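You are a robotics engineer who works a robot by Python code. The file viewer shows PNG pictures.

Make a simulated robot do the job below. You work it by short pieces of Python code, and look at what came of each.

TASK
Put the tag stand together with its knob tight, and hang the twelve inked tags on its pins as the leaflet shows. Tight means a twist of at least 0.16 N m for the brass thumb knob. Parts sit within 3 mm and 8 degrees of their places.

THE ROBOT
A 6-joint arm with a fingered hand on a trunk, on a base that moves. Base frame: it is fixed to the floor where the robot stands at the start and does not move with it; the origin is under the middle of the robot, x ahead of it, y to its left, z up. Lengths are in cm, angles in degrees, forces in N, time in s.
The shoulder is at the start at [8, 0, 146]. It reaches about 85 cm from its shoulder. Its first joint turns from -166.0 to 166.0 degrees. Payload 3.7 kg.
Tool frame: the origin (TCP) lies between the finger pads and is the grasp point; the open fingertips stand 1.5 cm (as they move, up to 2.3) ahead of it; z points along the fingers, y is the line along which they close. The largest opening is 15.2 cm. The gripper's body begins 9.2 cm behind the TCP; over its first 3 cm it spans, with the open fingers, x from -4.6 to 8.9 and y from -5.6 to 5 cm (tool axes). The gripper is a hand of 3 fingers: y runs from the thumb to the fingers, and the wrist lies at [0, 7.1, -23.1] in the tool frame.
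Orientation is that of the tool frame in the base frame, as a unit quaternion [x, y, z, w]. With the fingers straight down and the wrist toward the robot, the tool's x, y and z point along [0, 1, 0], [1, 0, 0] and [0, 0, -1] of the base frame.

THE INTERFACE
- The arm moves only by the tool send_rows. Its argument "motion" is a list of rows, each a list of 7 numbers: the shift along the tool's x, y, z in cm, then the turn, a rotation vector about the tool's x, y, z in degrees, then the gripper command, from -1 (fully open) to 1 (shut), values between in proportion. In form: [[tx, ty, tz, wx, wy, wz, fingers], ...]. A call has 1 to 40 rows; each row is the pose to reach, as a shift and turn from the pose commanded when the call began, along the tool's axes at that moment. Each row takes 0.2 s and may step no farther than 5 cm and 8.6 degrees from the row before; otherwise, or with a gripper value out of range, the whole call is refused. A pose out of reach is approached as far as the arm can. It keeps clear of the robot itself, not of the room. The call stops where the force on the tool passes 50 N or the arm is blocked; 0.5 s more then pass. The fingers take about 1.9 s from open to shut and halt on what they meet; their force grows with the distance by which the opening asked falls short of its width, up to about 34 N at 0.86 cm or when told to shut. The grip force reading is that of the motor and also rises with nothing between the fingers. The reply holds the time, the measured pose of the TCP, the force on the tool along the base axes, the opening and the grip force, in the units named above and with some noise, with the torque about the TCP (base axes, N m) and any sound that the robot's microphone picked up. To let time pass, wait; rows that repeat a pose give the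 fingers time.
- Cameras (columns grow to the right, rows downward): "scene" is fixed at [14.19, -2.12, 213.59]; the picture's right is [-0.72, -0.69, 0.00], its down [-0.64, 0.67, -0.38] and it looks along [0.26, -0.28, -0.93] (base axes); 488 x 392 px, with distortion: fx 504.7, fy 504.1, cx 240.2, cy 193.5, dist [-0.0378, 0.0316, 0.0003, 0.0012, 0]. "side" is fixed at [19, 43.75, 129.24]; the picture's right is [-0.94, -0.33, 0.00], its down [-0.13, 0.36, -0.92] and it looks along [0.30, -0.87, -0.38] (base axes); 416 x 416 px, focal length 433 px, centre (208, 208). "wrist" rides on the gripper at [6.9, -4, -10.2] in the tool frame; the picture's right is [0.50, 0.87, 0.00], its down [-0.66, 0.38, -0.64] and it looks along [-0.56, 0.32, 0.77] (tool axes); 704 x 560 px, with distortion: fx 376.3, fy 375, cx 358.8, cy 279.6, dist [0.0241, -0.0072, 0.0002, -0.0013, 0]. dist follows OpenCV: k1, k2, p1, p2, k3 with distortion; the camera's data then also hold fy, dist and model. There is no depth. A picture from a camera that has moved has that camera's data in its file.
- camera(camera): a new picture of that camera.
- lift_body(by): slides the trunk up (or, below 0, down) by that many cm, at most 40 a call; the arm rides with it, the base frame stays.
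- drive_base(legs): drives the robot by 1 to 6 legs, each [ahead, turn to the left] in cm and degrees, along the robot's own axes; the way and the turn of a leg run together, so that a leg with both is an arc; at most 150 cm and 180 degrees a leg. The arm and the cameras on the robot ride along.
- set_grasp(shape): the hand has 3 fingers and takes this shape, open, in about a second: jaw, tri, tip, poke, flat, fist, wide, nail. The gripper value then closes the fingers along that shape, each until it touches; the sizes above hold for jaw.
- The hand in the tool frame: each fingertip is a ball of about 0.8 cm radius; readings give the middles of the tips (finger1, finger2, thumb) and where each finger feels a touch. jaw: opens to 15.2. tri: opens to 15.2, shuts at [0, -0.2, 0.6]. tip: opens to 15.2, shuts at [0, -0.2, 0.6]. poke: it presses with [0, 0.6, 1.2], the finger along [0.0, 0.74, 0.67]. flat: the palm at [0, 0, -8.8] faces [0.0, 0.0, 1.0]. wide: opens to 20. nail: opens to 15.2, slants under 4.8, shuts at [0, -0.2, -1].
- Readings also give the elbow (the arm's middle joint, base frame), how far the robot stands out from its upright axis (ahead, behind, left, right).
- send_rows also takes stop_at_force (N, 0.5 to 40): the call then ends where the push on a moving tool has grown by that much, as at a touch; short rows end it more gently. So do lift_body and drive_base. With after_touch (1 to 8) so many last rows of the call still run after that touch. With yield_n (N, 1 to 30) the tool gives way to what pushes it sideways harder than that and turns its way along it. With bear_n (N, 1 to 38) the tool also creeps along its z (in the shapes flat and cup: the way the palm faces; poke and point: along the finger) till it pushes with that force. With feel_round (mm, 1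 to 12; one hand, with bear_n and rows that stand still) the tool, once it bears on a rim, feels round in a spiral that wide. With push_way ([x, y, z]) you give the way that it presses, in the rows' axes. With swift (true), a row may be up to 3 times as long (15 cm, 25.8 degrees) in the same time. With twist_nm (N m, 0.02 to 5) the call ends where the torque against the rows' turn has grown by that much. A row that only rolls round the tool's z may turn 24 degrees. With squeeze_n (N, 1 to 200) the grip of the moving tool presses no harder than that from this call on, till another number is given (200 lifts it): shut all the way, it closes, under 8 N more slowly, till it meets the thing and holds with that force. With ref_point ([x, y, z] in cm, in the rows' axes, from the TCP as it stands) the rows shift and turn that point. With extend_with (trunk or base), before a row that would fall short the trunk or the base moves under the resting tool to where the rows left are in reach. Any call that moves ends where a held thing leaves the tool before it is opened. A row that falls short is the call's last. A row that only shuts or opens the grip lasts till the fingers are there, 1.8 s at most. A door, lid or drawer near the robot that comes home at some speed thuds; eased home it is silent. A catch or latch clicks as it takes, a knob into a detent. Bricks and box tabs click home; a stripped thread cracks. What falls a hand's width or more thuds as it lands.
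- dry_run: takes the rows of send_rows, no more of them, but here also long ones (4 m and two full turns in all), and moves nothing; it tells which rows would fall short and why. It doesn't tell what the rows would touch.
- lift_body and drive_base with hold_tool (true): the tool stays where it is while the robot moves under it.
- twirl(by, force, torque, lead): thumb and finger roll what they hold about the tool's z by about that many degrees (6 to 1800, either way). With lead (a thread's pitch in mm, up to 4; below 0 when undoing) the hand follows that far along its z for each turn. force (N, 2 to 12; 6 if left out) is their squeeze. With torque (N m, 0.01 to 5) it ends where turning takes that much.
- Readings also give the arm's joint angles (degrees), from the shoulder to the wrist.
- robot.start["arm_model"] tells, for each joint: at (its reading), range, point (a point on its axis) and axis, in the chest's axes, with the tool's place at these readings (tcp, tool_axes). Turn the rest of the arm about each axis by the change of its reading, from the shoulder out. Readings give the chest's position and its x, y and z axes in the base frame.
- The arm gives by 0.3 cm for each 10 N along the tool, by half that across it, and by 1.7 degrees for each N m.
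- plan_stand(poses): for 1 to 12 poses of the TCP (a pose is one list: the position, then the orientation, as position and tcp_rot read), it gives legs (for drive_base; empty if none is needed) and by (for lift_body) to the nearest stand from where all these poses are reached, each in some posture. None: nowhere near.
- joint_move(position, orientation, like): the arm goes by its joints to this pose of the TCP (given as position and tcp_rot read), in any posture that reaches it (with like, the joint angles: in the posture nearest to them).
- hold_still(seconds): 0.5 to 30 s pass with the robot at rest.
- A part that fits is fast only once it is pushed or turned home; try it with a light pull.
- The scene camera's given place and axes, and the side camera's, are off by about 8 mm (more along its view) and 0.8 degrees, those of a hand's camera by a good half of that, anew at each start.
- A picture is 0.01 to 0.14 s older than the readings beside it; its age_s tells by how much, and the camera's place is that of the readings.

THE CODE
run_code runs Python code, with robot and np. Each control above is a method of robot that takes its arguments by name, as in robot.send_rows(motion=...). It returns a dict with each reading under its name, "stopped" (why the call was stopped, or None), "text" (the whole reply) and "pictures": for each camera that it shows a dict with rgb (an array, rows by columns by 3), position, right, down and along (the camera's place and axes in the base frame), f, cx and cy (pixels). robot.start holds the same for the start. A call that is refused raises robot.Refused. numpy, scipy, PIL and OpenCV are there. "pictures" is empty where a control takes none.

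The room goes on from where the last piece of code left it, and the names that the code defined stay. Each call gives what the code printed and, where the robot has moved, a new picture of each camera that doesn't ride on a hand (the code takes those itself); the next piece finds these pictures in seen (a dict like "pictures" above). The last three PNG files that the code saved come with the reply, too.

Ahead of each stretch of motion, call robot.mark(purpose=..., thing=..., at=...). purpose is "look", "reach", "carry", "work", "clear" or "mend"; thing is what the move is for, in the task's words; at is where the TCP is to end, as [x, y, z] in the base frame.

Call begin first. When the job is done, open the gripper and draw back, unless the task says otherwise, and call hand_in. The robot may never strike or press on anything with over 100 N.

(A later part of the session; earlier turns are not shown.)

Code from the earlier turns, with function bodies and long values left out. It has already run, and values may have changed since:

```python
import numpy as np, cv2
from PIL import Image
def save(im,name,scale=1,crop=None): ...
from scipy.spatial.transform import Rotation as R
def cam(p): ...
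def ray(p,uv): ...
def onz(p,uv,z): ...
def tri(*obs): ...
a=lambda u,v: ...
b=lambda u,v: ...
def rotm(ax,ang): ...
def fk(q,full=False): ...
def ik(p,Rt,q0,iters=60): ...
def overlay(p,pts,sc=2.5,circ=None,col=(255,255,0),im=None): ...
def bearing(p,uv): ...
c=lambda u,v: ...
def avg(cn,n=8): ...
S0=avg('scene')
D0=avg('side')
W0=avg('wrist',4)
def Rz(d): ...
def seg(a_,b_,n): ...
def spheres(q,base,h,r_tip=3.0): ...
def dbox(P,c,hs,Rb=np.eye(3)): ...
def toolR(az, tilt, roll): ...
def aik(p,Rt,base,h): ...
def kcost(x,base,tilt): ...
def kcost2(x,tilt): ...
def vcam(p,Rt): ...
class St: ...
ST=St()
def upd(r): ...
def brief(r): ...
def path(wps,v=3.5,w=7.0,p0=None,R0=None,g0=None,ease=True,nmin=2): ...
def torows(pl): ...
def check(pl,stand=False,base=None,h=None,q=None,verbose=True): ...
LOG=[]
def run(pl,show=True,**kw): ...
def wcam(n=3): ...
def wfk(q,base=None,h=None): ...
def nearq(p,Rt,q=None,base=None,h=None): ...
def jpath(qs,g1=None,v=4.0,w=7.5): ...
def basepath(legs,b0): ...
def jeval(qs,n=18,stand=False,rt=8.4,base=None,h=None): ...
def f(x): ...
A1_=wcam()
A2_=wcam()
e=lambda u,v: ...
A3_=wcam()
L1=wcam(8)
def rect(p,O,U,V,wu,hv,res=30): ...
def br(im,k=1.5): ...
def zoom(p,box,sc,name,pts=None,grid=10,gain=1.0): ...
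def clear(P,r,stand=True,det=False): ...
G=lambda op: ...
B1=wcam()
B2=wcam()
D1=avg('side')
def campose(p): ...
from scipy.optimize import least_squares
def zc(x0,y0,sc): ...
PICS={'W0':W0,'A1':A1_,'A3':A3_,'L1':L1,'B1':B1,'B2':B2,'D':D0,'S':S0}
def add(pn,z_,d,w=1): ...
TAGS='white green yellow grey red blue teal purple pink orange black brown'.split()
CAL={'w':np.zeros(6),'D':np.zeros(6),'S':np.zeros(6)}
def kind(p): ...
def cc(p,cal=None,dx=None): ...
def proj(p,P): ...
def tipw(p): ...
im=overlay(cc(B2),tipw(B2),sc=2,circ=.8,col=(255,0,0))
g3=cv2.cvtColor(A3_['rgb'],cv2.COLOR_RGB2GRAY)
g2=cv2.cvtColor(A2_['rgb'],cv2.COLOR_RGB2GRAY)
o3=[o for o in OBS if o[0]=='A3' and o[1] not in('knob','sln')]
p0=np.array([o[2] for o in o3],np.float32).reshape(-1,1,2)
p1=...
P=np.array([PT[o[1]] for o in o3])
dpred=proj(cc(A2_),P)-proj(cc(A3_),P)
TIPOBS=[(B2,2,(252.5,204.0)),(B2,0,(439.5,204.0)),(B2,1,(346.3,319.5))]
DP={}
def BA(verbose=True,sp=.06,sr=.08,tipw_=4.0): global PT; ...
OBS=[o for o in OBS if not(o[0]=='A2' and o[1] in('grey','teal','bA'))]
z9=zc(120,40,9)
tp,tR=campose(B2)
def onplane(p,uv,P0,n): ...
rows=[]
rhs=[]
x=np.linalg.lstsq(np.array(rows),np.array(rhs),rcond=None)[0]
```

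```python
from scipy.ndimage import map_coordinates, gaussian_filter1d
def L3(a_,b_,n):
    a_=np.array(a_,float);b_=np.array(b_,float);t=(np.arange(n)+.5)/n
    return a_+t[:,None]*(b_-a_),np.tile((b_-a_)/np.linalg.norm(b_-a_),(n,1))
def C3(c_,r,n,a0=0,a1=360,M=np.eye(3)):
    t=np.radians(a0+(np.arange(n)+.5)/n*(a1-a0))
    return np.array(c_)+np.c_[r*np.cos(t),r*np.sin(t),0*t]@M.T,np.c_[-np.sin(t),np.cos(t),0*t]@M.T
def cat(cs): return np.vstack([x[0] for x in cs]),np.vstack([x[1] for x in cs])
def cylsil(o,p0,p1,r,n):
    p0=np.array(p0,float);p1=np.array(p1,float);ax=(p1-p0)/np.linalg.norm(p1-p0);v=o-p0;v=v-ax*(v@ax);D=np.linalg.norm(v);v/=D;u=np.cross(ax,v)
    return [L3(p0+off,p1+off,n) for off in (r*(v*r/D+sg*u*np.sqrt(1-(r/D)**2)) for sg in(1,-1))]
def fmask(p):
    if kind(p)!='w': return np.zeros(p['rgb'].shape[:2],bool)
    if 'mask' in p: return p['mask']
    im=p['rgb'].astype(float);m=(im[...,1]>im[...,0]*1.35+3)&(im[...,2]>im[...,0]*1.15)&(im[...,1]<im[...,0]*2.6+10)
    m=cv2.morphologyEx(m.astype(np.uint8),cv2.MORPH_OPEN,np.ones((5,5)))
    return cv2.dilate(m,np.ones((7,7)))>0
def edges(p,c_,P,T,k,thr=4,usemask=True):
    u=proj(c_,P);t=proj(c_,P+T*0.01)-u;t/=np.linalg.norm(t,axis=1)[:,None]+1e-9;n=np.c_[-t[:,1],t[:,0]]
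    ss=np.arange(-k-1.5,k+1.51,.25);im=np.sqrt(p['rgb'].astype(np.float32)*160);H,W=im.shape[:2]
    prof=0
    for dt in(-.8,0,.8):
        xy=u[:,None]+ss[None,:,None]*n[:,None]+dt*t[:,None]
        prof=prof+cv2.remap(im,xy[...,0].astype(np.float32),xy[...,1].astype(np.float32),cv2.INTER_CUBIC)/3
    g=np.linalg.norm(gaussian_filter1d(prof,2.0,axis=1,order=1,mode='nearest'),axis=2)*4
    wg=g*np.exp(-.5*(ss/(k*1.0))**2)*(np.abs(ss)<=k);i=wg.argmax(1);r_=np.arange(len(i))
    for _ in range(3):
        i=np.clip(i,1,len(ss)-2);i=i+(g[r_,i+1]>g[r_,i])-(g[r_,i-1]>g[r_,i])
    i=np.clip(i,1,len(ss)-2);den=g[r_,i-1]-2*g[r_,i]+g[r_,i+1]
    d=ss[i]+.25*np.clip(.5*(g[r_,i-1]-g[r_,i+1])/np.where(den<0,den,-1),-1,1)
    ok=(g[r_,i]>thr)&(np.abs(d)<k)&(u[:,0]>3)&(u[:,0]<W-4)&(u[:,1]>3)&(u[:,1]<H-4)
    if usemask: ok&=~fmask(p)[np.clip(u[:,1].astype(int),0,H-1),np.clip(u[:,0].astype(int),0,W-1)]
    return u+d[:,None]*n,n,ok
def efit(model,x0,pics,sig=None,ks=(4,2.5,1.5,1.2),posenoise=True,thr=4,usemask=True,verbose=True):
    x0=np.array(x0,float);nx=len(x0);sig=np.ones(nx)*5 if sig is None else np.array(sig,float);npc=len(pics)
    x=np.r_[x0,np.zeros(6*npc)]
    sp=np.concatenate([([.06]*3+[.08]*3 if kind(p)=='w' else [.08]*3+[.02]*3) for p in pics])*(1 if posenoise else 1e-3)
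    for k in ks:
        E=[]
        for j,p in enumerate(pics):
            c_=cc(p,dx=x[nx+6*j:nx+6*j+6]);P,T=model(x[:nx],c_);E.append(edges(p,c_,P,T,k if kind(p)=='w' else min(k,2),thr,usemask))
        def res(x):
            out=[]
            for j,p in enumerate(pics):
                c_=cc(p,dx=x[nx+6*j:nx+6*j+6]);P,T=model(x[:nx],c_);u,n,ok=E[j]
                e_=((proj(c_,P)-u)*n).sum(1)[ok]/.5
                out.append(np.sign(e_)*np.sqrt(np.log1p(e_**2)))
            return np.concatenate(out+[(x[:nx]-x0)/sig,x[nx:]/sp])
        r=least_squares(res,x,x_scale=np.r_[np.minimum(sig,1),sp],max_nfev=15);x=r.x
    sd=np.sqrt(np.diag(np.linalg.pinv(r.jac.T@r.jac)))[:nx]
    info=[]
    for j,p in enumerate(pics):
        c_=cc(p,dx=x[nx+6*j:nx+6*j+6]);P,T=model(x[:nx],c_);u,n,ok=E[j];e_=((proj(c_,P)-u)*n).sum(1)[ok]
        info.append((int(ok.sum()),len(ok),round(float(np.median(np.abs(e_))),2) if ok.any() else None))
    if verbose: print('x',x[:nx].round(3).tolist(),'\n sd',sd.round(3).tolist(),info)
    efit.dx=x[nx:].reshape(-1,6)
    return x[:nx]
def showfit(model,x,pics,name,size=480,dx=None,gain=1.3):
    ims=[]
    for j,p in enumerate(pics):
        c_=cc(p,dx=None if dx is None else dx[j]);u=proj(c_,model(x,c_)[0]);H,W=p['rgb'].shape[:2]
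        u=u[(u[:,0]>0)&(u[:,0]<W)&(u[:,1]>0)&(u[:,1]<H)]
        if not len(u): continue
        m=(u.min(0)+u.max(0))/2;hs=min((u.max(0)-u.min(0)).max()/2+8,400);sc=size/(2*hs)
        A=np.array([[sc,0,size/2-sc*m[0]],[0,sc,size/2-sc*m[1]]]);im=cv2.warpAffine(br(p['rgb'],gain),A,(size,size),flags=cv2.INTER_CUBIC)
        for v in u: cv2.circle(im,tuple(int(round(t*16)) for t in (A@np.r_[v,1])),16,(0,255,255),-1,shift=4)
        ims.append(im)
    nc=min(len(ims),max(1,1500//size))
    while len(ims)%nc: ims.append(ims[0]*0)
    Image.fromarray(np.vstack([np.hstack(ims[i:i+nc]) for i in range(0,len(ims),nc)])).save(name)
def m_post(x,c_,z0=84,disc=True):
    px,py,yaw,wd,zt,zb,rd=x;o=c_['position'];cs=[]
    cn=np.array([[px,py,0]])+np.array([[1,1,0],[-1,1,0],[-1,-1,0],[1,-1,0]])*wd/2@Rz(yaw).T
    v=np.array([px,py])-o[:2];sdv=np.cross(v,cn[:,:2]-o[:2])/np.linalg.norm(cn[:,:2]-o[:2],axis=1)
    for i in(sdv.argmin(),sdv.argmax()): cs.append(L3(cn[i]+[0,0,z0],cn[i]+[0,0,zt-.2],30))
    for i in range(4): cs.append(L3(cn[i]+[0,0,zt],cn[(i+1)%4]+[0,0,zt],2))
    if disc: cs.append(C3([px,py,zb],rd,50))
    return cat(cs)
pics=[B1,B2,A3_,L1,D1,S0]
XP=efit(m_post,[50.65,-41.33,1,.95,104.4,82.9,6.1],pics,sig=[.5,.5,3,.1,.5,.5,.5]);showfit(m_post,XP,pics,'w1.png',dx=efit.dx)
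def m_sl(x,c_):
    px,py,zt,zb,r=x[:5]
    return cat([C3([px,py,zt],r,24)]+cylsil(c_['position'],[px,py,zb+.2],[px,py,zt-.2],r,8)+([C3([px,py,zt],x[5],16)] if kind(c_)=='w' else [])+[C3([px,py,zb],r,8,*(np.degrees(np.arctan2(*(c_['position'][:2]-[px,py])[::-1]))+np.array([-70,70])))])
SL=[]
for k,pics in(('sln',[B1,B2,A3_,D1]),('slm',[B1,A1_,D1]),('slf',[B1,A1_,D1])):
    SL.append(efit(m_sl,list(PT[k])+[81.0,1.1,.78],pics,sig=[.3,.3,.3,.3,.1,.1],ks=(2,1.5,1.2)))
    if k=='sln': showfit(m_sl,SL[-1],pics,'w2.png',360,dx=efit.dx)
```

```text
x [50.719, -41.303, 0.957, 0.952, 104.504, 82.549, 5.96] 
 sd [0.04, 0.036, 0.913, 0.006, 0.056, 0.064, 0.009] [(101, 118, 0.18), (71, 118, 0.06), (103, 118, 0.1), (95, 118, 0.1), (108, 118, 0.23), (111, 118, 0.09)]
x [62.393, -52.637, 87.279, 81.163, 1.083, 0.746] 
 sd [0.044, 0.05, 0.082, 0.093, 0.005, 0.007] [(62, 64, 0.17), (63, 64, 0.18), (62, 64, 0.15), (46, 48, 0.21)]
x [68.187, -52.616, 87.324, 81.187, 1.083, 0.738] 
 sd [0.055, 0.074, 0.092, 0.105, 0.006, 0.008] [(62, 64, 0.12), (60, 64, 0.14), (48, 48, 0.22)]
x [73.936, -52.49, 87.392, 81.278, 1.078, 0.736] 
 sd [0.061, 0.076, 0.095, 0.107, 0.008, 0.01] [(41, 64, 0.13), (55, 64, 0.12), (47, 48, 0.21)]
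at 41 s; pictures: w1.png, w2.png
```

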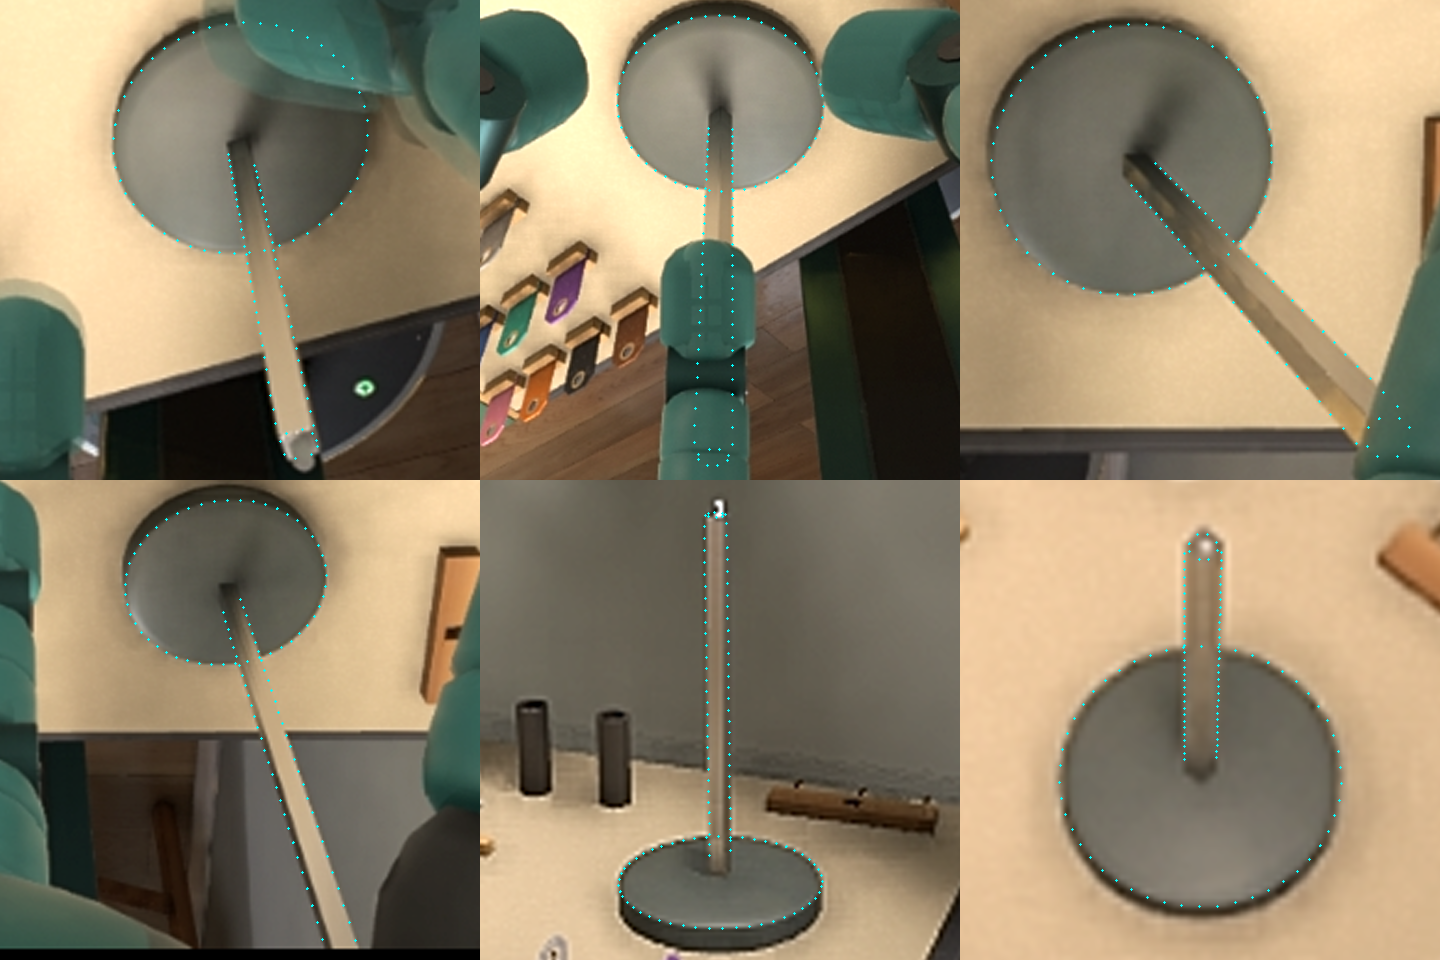

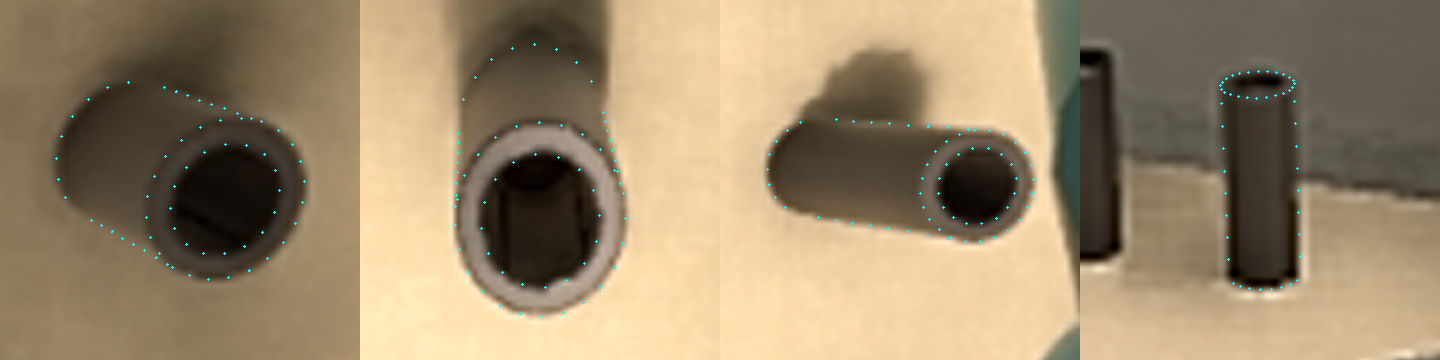

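```python
def barframe(x):
    return np.array(x[:3]),Rz(x[3])
def bar_curves(c0,M,Lb,Wb,Hs,o,hole=True,nl=None):
    # c0: centre of top face; M: columns = (away from pins, along bar, up)
    cn=c0+np.array([[Wb/2,Lb/2,0],[-Wb/2,Lb/2,0],[-Wb/2,-Lb/2,0],[Wb/2,-Lb/2,0]])@M.T;nl=nl or int(Lb*2)
    cs=[L3(cn[i],cn[(i+1)%4],nl if i%2 else 5) for i in range(4)]
    if hole:
        h=c0+np.array([[1,1,0],[-1,1,0],[-1,-1,0],[1,-1,0]])*Hs/2@M.T
        for i in range(4):
            d=h[(i+1)%4]-h[i];cs.append(L3(h[i]+.1*d,h[(i+1)%4]-.1*d,4))
    return cs
def m_bar(x,c_): return cat(bar_curves(*barframe(x),x[4],x[5],x[6],c_['position']))
XB={}
for k,x0,pics in(('b5',list(PT['h5'])+[1,21,2.3,1.1],[A2_,A3_,B1,D0,S0]),('b4',list(PT['h4'])+[1,16.3,2.3,1.1],[A2_,A3_,B1,D0,S0]),('b3',list(PT['h3'])+[93.5,11.6,2.3,1.1],[W0,B2,D0,S0])):
    XB[k]=efit(m_bar,x0,pics,sig=[.2,.2,.2,3,1,.2,.1],ks=(3,2,1.5,1.2))
    showfit(m_bar,XB[k],pics[:3],k+'.png',500,dx=efit.dx)
```

```text
Traceback (most recent call last):
  File "code30", line 16, in <module>
    XB[k]=efit(m_bar,x0,pics,sig=[.2,.2,.2,3,1,.2,.1],ks=(3,2,1.5,1.2))
          ~~~~^^^^^^^^^^^^^^^^^^^^^^^^^^^^^^^^^^^^^^^^^^^^^^^^^^^^^^^^^
  File "code29", line 50, in efit
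    r=least_squares(res,x,x_scale=np.r_[np.minimum(sig,1),sp],max_nfev=15);x=r.x
  File "code29", line 47, in res
    e_=((proj(c_,P)-u)*n).sum(1)[ok]/.5
         ~~~~~~~~~~^~
ValueError: operands could not be broadcast together with shapes (106,2) (110,2)
at 41 s; pictures: none, as the robot has not moved
```

```python
def m_bar(x,c_): return cat(bar_curves(*barframe(x),x[4],x[5],x[6],c_['position'],nl=30))
XB={}
for k,x0,pics in(('b5',list(PT['h5'])+[1,21,2.3,1.1],[A2_,A3_,B1,D0,S0]),('b4',list(PT['h4'])+[1,16.3,2.3,1.1],[A2_,A3_,B1,D0,S0]),('b3',list(PT['h3'])+[93.5,11.6,2.3,1.1],[W0,B2,D0,S0])):
    XB[k]=efit(m_bar,x0,pics,sig=[.2,.2,.2,3,1,.2,.1],ks=(3,2,1.5,1.2))
    showfit(m_bar,XB[k],pics[:3],k+'.png',500,dx=efit.dx)
```

```text
x [67.905, -17.623, 83.122, 0.749, 20.556, 2.191, 1.064] 
 sd [0.044, 0.046, 0.078, 0.07, 0.058, 0.011, 0.021] [(81, 86, 0.09), (79, 86, 0.14), (17, 86, 0.17), (85, 86, 0.14), (85, 86, 0.18)]
x [62.219, -17.667, 82.999, 0.81, 15.585, 2.2, 1.073] 
 sd [0.043, 0.045, 0.075, 0.085, 0.037, 0.011, 0.02] [(85, 86, 0.1), (83, 86, 0.11), (40, 86, 0.22), (84, 86, 0.1), (83, 86, 0.15)]
x [46.884, -55.759, 81.958, 92.718, 11.244, 2.264, 1.04] 
 sd [0.051, 0.054, 0.068, 0.143, 0.047, 0.014, 0.023] [(68, 86, 0.16), (58, 86, 0.13), (80, 86, 0.24), (84, 86, 0.38)]
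at 41 s; pictures: b5.png, b4.png, b3.png
```

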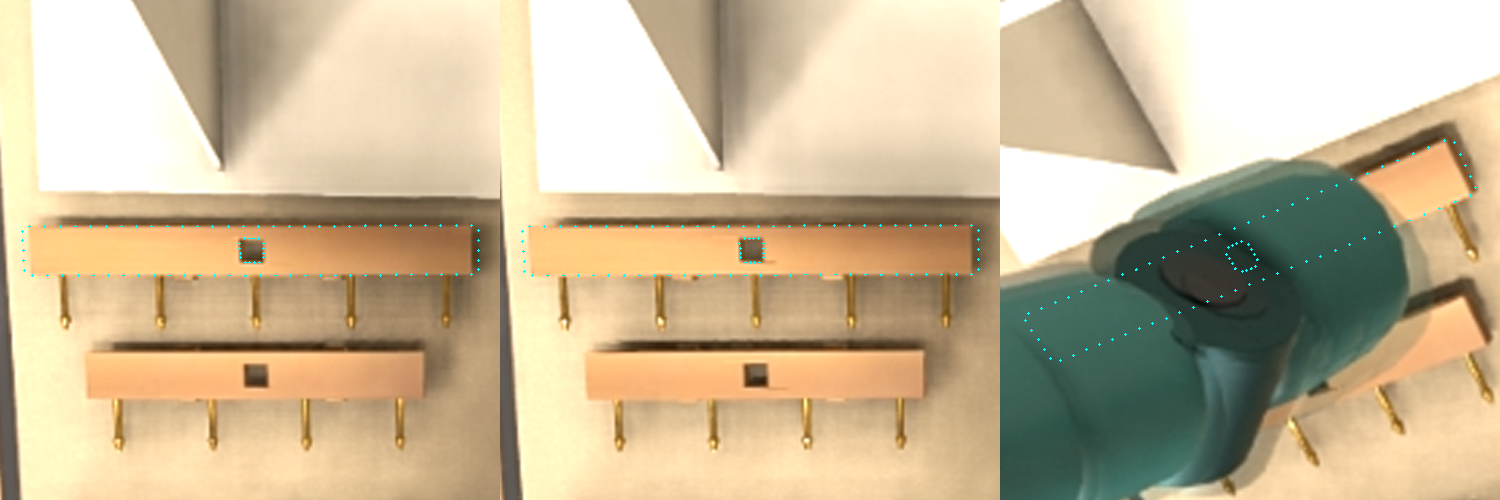

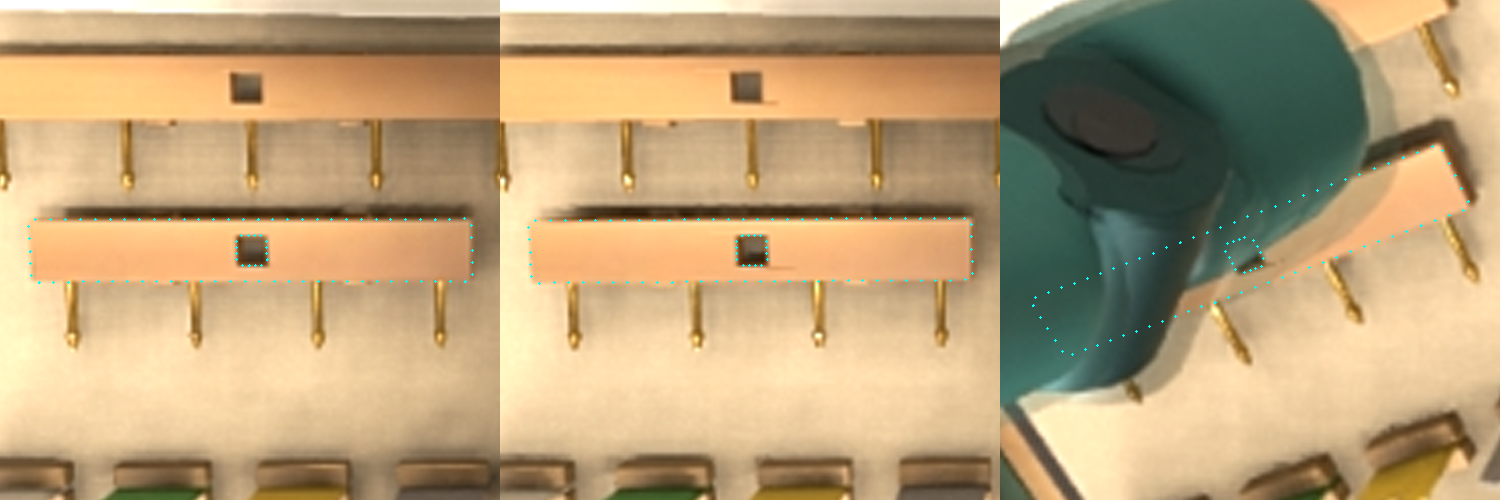

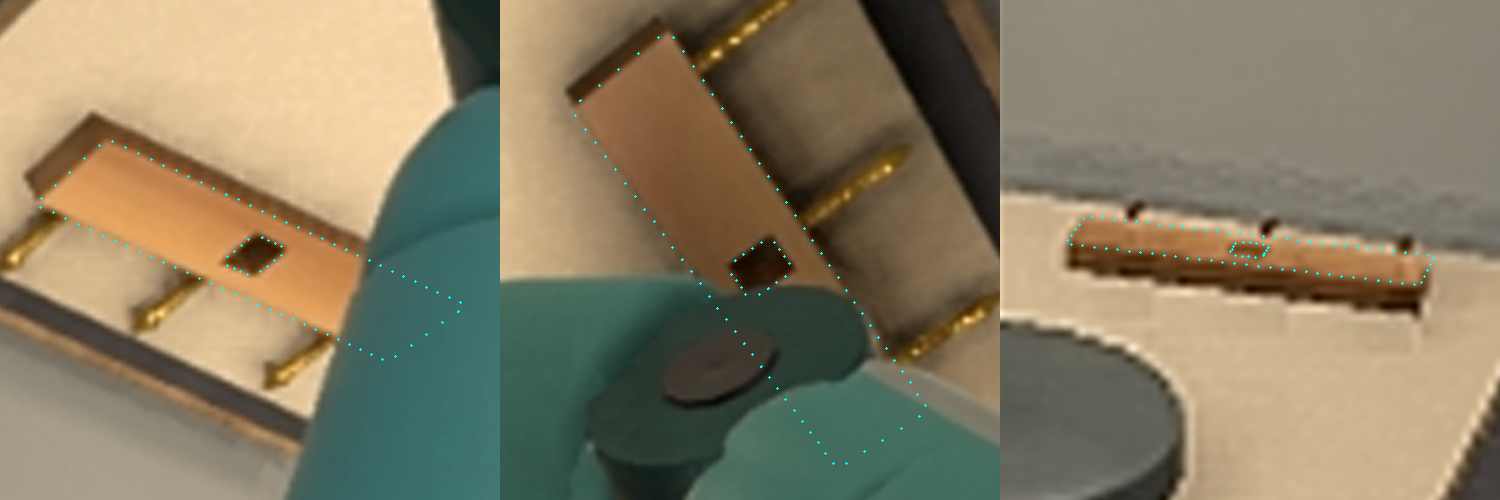

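```python
POST=np.array([50.72,-41.30]);ZM=81.0
def knuckle(rho,zt=0.58):
    b_=np.array([3.6,-9.4]);t=np.array([rho,zt]);d=np.linalg.norm(t-b_);u=(t-b_)/d;l1,l2=5.5,5.7
    al=min((l1*l1-l2*l2+d*d)/(2*d),l1);return b_+u*al+np.array([u[1],-u[0]])*np.sqrt(max(l1*l1-al*al,0))
def handsph(rho):
    P=[[0,0.3,-12.8],[0,1.9,-16.5],[0,4.5,-20],[7.35,-4.25,-11.0],[7.0,-4.05,-13.0],[4.8,-2.8,-13.3]];Rr=[3.9,3.3,3.6,1.6,1.6,1.0]
    kn=knuckle(rho)
    for an in (30,150,270):
        d=np.array([np.cos(np.radians(an)),np.sin(np.radians(an)),0]);f=lambda x:d*x[0]+[0,0,x[1]]
        P+=[f([2.9,-11.0])]+list(seg(f([3.6,-9.2]),f(kn),4))+list(seg(f(kn),f([rho,.58]),5)[1:]);Rr+=[2.2,1.15,1.15,1.15,1.15,1.0,1.05,1.07,.9]
    return np.array(P),np.array(Rr)
def spheres(q,base,h,r_tip=3.0):
    pp,RR,ps,axs=fk(q,True);B=Rz(base[2]);o=np.array([base[0],base[1],h]);hp,hr=handsph(r_tip)
    P=np.vstack([seg(ps[1],ps[2],7),seg(ps[2],ps[4],10)[1:],pp+hp@RR.T])
    return P@B.T+o,np.r_[[5.5]*7,[5.0,4.8,4.5,4.1,4.0,4.0,4.0,4.0,4.1],hr]
# sphere index: 0-6 upper arm, 7-15 forearm, 16-18 hand body, 19-21 camera, 22-30 f1, 31-39 f2, 40-48 thumb
EXTRA={}
eb=np.array([88.9,0,81.5]);et=np.array([74.3,0,107.7]);ang=np.arctan2(eb[0]-et[0],et[2]-eb[2]);RE=R.from_euler('y',-ang).as_matrix()
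def clear(P,r,stand=True,det=False):
    d={'wall':P[:,1]+62.2-0.016*(P[:,0]-47),'easel':dbox(P,np.array([81.5,-28.5,94.6]),np.array([.25,21.0,15.1]),RE),
       'post':dbox(P,np.array([*POST,93.9]),np.array([.5,.5,11.4])),
       'table':dbox(P,np.array([64.5,0,40.5]),np.array([28.2,62,40.5])),
       'fwall':dbox(P,np.array([100.3,0,60]),np.array([6,100,60]))}
    n=3 if stand is True else int(stand)
    if n: d['bars']=np.minimum.reduce([dbox(P,np.array([POST[0]+dx,POST[1],z]),np.array([hx,l+dl,hz])) for z,l in ((89.3,10),(96.6,7.8),(103.9,5.6))[:n] for dx,hx,dl,hz in((0,1.1,0,.55),(-2.4,1.3,-1,.25))])
    for k,(c_,hs) in EXTRA.items(): d[k]=dbox(P,np.array(c_),np.array(hs))
    if det: return {k:(round(float((v-r).min()),1),int((v-r).argmin())) for k,v in d.items()}
    return min((v-r).min() for v in d.values())
def wcam(n=3):
    ps=[robot.camera(camera='wrist')['pictures']['wrist'] for _ in range(n+1)][1:]
    p=dict(ps[-1]);p['rgb']=np.mean([x['rgb'] for x in ps],0).round().astype(np.uint8)
    p['tp']=ST.p.copy();p['tR']=ST.R.copy();p['tips']=np.array(ST.r['fingertips']);p['fk']=wfk(ST.q);LOG.append(p)
    return p
def est(p):
    c_,Rc=campose(p);return (c_+p['tp'])/2,R.from_matrix([Rc,p['tR']]).mean().as_matrix()
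def sync(p,k=1.0):
    c_,Rc=est(p);ST.cp=ST.cp+k*(c_-ST.cp);ST.cR=R.from_rotvec(k*R.from_matrix(Rc@ST.cR.T).as_rotvec()).as_matrix()@ST.cR
EXTRA={'s2':([68.2,-52.6,84.2],[1.1,1.1,3.1])}
sync(B2)
R3=toolR(0,0,200)
pl=path([((62.39,-52.4,97),R3,G(4.6)),((62.39,-52.64,90.0),R3,G(4.2))],v=3)
check(pl);check(path([((62.39,-52.64,86.4),R3)],p0=pl[-1][0],g0=G(4.2)))
run(pl);C1=wcam();save(C1['rgb'],'w1.png',1.5)
x=efit(m_sl,SL[0],[C1,B2,B1,D1],sig=[.3,.3,.3,.3,.02,.02],ks=(6,3,1.5));showfit(m_sl,x,[C1],'w2.png',600,dx=efit.dx);print(efit.dx.round(2),est(C1)[0],C1['fk'][0])
```

```text
8 rows; qmin [ -1.  33.   0.  48.  27. -88. 121.] qmax [  1.  35.   0.  85.  34. -57. 142.] end [  1.  35.   0.  48.  34. -57. 121.] 
 {'wall': (2.2, 19, 5), 'easel': (5.2, 44, 1), 'post': (7.8, 35, 1), 'table': (7.5, 48, 7), 'fwall': (23.8, 19, 3), 's2': (2.0, 48, 7)}
row 0 jump [ -2.  34.   0.  86.  27. -90. 143.] [  1.  36.   0.  44.  34. -55. 120.]
4 rows; qmin [  1.  36.   0.  29.  34. -55. 111.] qmax [  1.  40.   0.  44.  40. -46. 120.] end [  1.  40.   0.  29.  40. -46. 111.] 
 {'wall': (2.2, 19, 0), 'easel': (9.3, 40, 0), 'post': (8.7, 35, 0), 'table': (3.9, 48, 3), 'fwall': (23.7, 19, 0), 's2': (0.2, 46, 3)}
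{'stopped': None, 'time_s': 43.1, 'position': [62.56, -52.5, 89.98], 'contact_force': [0.2, 0.1, -0.5], 'moment': [-0.01, 0.0, -0.02], 'opening': 4.11, 'grasp_force': 0.1, 'fingertips': [[2.51, 1.48, 0.55], [-2.39, 1.49, 0.64], [-0.03, -2.96, 0.71]], 'joint angles': [0.3, 35.5, 0.0, 46.2, 33.7, -56.5, 121.6], 'chest position': [5.66, -30.3, 145.98]}
    joints allow a turn about the tool's z of: [30.0, -20.0]
  err [ 0.17  0.14 -0.02] [ 0.07  0.09 -0.21]
x [62.364, -52.606, 87.387, 81.217, 1.075, 0.751] 
 sd [0.041, 0.041, 0.064, 0.083, 0.005, 0.005] [(64, 64, 0.17), (64, 64, 0.18), (64, 64, 0.2), (48, 48, 0.28)]
[[ 0.01 -0.04 -0.02 -0.01  0.01  0.01]
 [-0.01  0.01  0.01 -0.01  0.01  0.01]
 [-0.03  0.    0.02 -0.05 -0.06 -0.01]
 [ 0.04 -0.04 -0.    0.01  0.    0.  ]] [ 62.54675436 -52.50331329  89.99133344] [ 62.66715844 -52.45026806  89.92167805]
at 43 s; pictures: scene, side, w1.png, w2.png
```

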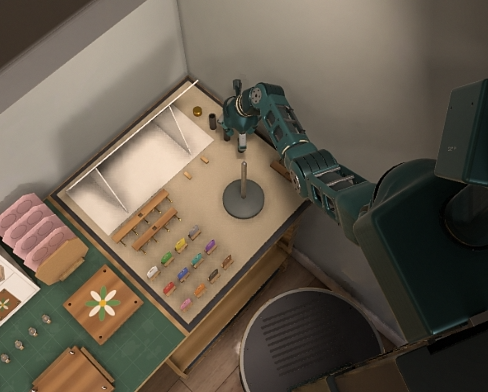

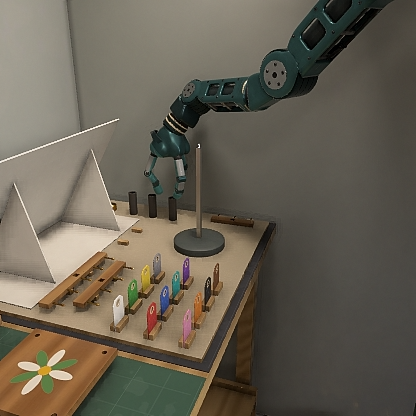

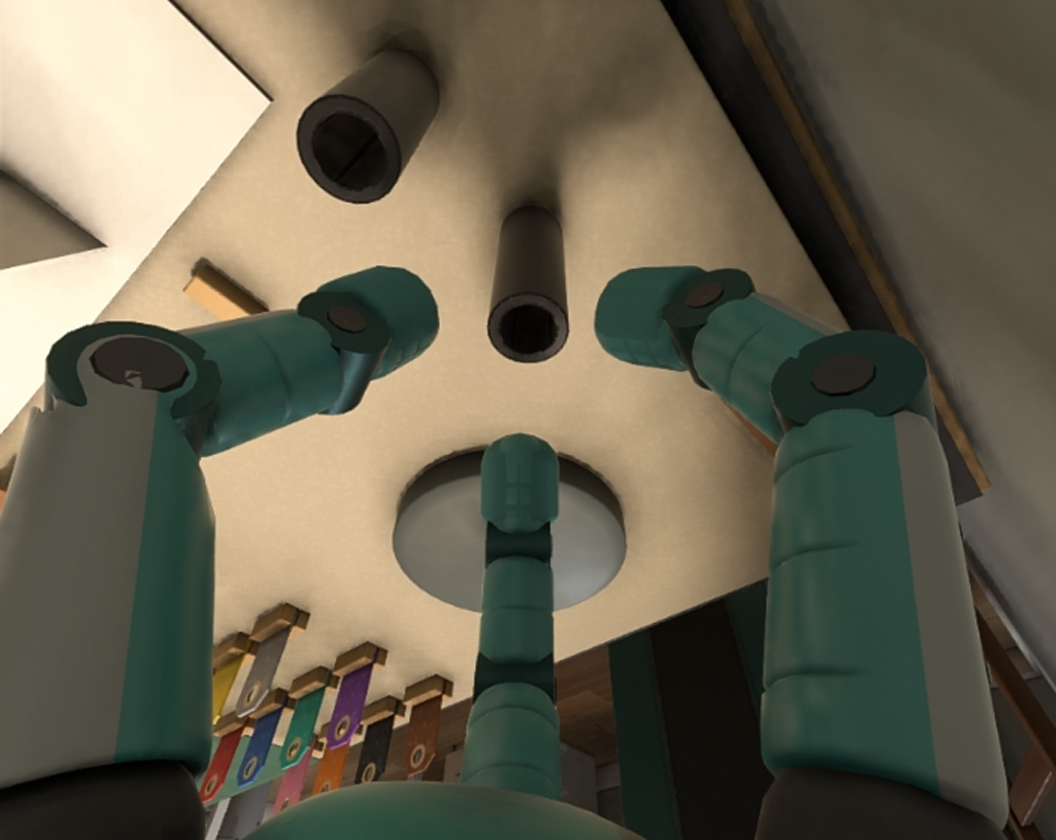

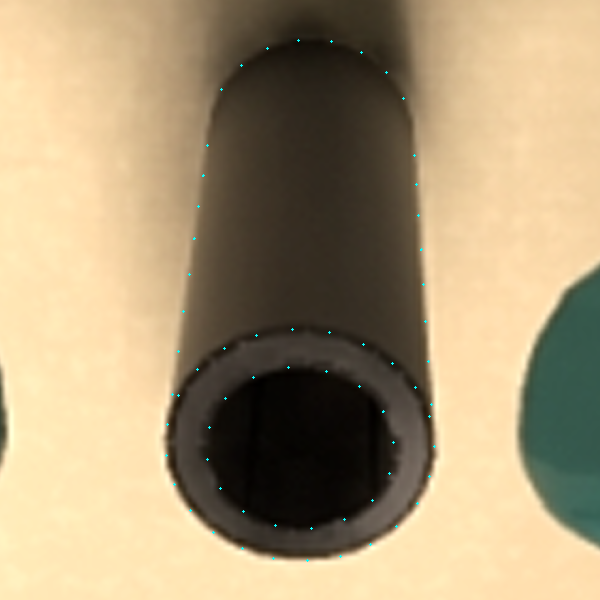

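```python
sync(C1,.8)
run(path([((62.36,-52.6,86.55),R3,G(3.4))],v=1.2)+[(np.array([62.36,-52.6,86.55]),R3,G(3.4))],show=False)
r=run([(ST.cp,ST.cR,1.0)],squeeze_n=6)
C2=wcam();save(C2['rgb'],'w1.png',1.5)
```

```text
{'stopped': None, 'time_s': 46.0, 'position': [62.45, -52.72, 86.61], 'contact_force': [0.1, -0.5, 0.1], 'moment': [-0.01, 0.0, -0.01], 'opening': 1.8, 'grasp_force': 4.8, 'fingertips': [[1.4, 0.84, 0.61], [-1.49, 0.77, 0.63], [0.01, -1.8, 0.6]], 'joint angles': [0.6, 40.0, 0.0, 29.4, 39.6, -46.7, 111.9], 'chest position': [5.66, -30.3, 145.96]}
    mean force: [0.1, 0.03, 0.24]
    touch: [[1.0, 0.4, 0.58], [-0.88, 0.41, 0.62], [-0.06, -1.2, 0.58]]
    joints allow a turn about the tool's z of: [30.0, 0.0]
  err [ 0.09 -0.12  0.06] [ 0.09 -0.07 -0.21]
at 46 s; pictures: scene, side, w1.png
```

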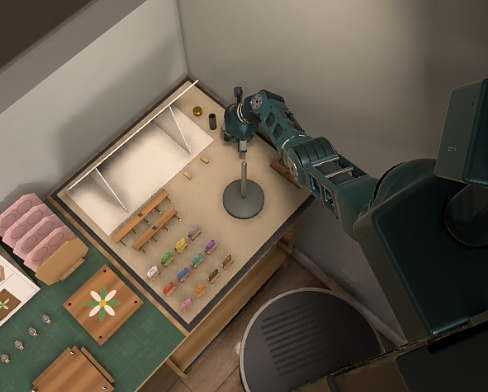

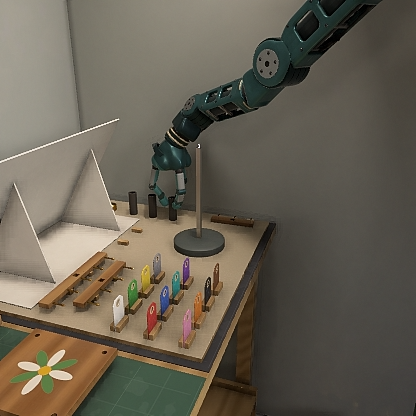

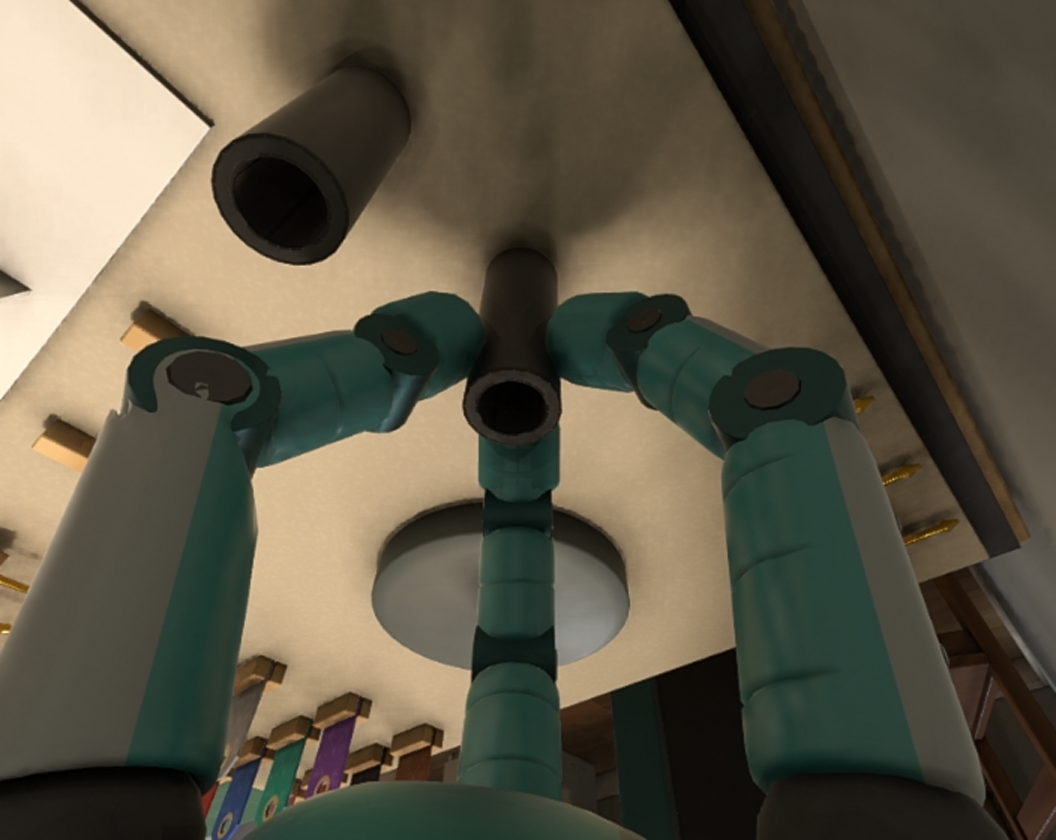

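```python
EXTRA={}
R4=toolR(0,0,208)
pl=path([((62.2,-52.3,92),R3),((58.5,-48.5,107),toolR(0,0,203)),((53.5,-43.8,112.3),toolR(0,0,207)),((*POST,111.6),R4)],v=3.2)
check(pl)
print(min(np.linalg.norm(p[:2]-POST)-1.8 if p[2]-5.5<105.6 else 9 for p,_,_ in pl))
# slide-down plan with lean
def grip_pose(cen,Rt): return np.array(cen)-Rt@np.array([0,0,.6])
pl2=path([((*POST,100.5),R4),(grip_pose((*POST,96.5),toolR(208,32,208)),toolR(208,32,208)),(grip_pose((*POST,87.5),toolR(208,32,208)),toolR(208,32,208))],p0=pl[-1][0],R0=R4)
check(pl2,q=nearq(pl[-1][0],R4))
robot.mark(purpose='carry',thing='first sleeve',at=[50.7,-41.3,88])
run(pl);C3_=wcam();save(C3_['rgb'],'w1.png',1.5);D2=avg('side');zoom(D2,(170,90,230,170),12,'w2.png');
```

```text
13 rows; qmin [  -7.   21.    0.   37.   28. -112.  116.] qmax [  1.  37.   0. 124.  37. -51. 153.] end [  -7.   21.    0.  124.   30. -112.  153.] 
 {'wall': (2.2, 19, 0), 'easel': (7.3, 40, 3), 'post': (4.8, 39, 12), 'table': (5.1, 48, 0), 'fwall': (23.8, 19, 0)}
6.799902283032192
13 rows; qmin [ -20.   10.    0.   60.    4. -109.  142.] qmax [ -7.  26.   0. 123.  30. -79. 151.] end [-20.  26.   0.  60.   5. -79. 146.] 
 {'wall': (13.5, 15, 0), 'easel': (9.2, 20, 8), 'post': (-0.8, 39, 6), 'table': (5.2, 48, 12), 'fwall': (29.3, 20, 9)}
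{'stopped': None, 'time_s': 49.1, 'position': [50.68, -41.28, 111.67], 'contact_force': [0.2, -0.3, -1.2], 'moment': [0.0, 0.04, 0.0], 'opening': 1.82, 'grasp_force': 6.1, 'fingertips': [[1.4, 0.84, 0.61], [-1.49, 0.77, 0.63], [0.01, -1.8, 0.6]], 'joint angles': [-6.9, 20.8, 0.0, 124.1, 30.3, -111.7, 153.3], 'chest position': [5.65, -30.28, 145.96]}
    touch: [[1.0, 0.4, 0.53], [-0.86, 0.28, 0.64], [0.03, -1.16, 0.61]]
    joints allow a turn about the tool's z of: [20.0, -10.0]
  err [-0.04  0.02  0.07] [ 0.14 -0.22 -0.26]
at 49 s; pictures: scene, side, w1.png, w2.png
```

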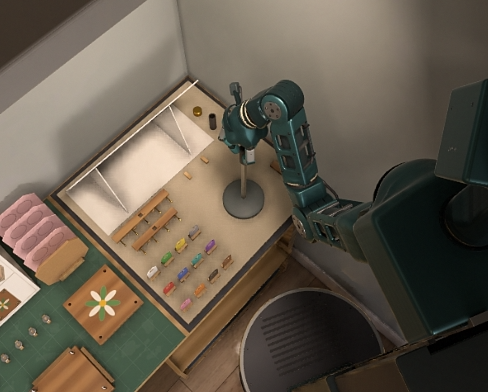

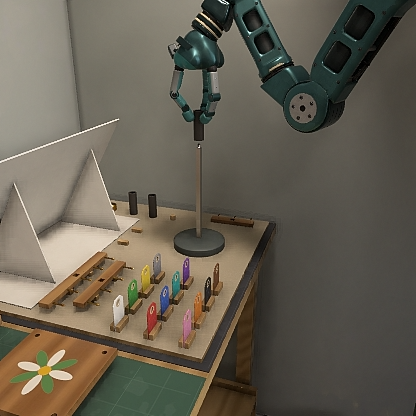

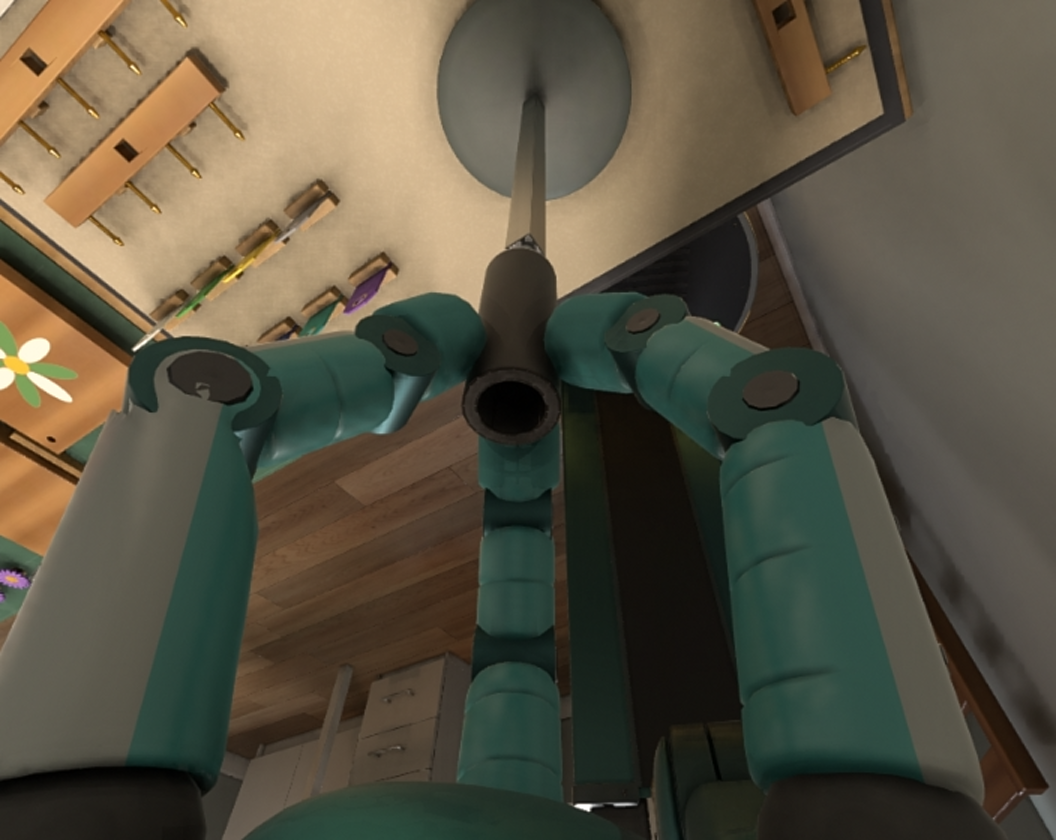

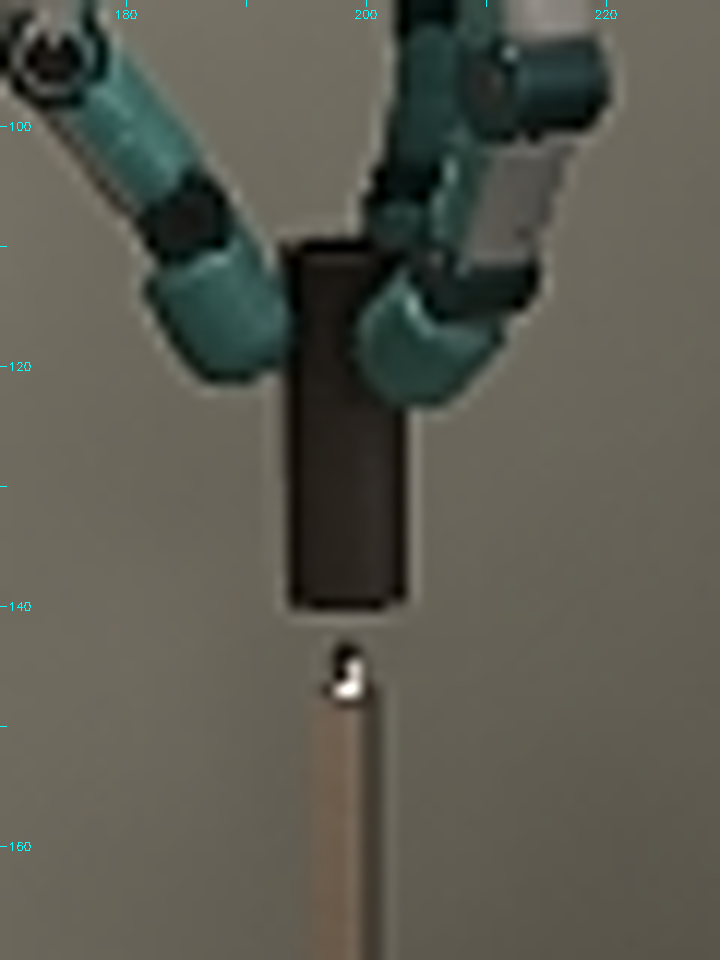

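```python
def sleeve_curves(b_,tx,ty,c_,Ls=6.2,r=1.08):
    M=R.from_rotvec(np.radians([tx,ty,0])).as_matrix();t=np.array(b_)+M[:,2]*Ls;o=c_['position']
    az=np.degrees(np.arctan2(*(o[:2]-b_[:2])[::-1]))
    cs=cylsil(o,b_+M[:,2]*.2,b_+M[:,2]*3.0,r,14)+[C3(b_,r,12,az-75,az+75,M)]
    if kind(c_)=='w': cs+=[C3(t,r,24,M=M),C3(t,.75,12,M=M)]
    return cs
def post_curves(px,py,c_,z0=84,z1=104.3,yaw=0.9,wd=.97,n=30):
    o=c_['position'];cn=np.array([[px,py,0]])+np.array([[1,1,0],[-1,1,0],[-1,-1,0],[1,-1,0]])*wd/2@Rz(yaw).T
    v=np.array([px,py])-o[:2];sdv=np.cross(v,cn[:,:2]-o[:2])/np.linalg.norm(cn[:,:2]-o[:2],axis=1)
    return [L3(cn[i]+[0,0,z0],cn[i]+[0,0,z1],n) for i in(sdv.argmin(),sdv.argmax())]
def m_sp(x,c_,z0=86):
    cs=post_curves(x[5],x[6],c_,z0)+sleeve_curves(x[:3],x[3],x[4],c_)
    if kind(c_)=='w': cs.append(C3([x[5],x[6],82.55],5.96,30))
    return cat(cs)
x=efit(m_sp,[*ST.p[:2],106.3,0,0,*POST],[C3_,D2],sig=[.3,.3,.3,2,2,.1,.1],ks=(5,3,1.5,1.2),thr=2.5);showfit(m_sp,x,[C3_,D2],'w1.png',740,dx=efit.dx,gain=1.6)
print('offset',x[:2]-x[5:],efit.dx.round(2))
zoom(C3_,(310,130,390,200),12,'w2.png',gain=1.5);
```

```text
x [50.571, -41.206, 106.202, -0.009, 0.253, 50.718, -41.427] 
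 sd [0.047, 0.051, 0.049, 0.125, 0.137, 0.05, 0.055] [(137, 166, 0.18), (99, 100, 0.23)]
offset [-0.14671997  0.22091605] [[-0.    0.01  0.06  0.05  0.02  0.  ]
 [-0.08  0.02  0.   -0.   -0.   -0.01]]
at 49 s; pictures: w1.png, w2.png
```

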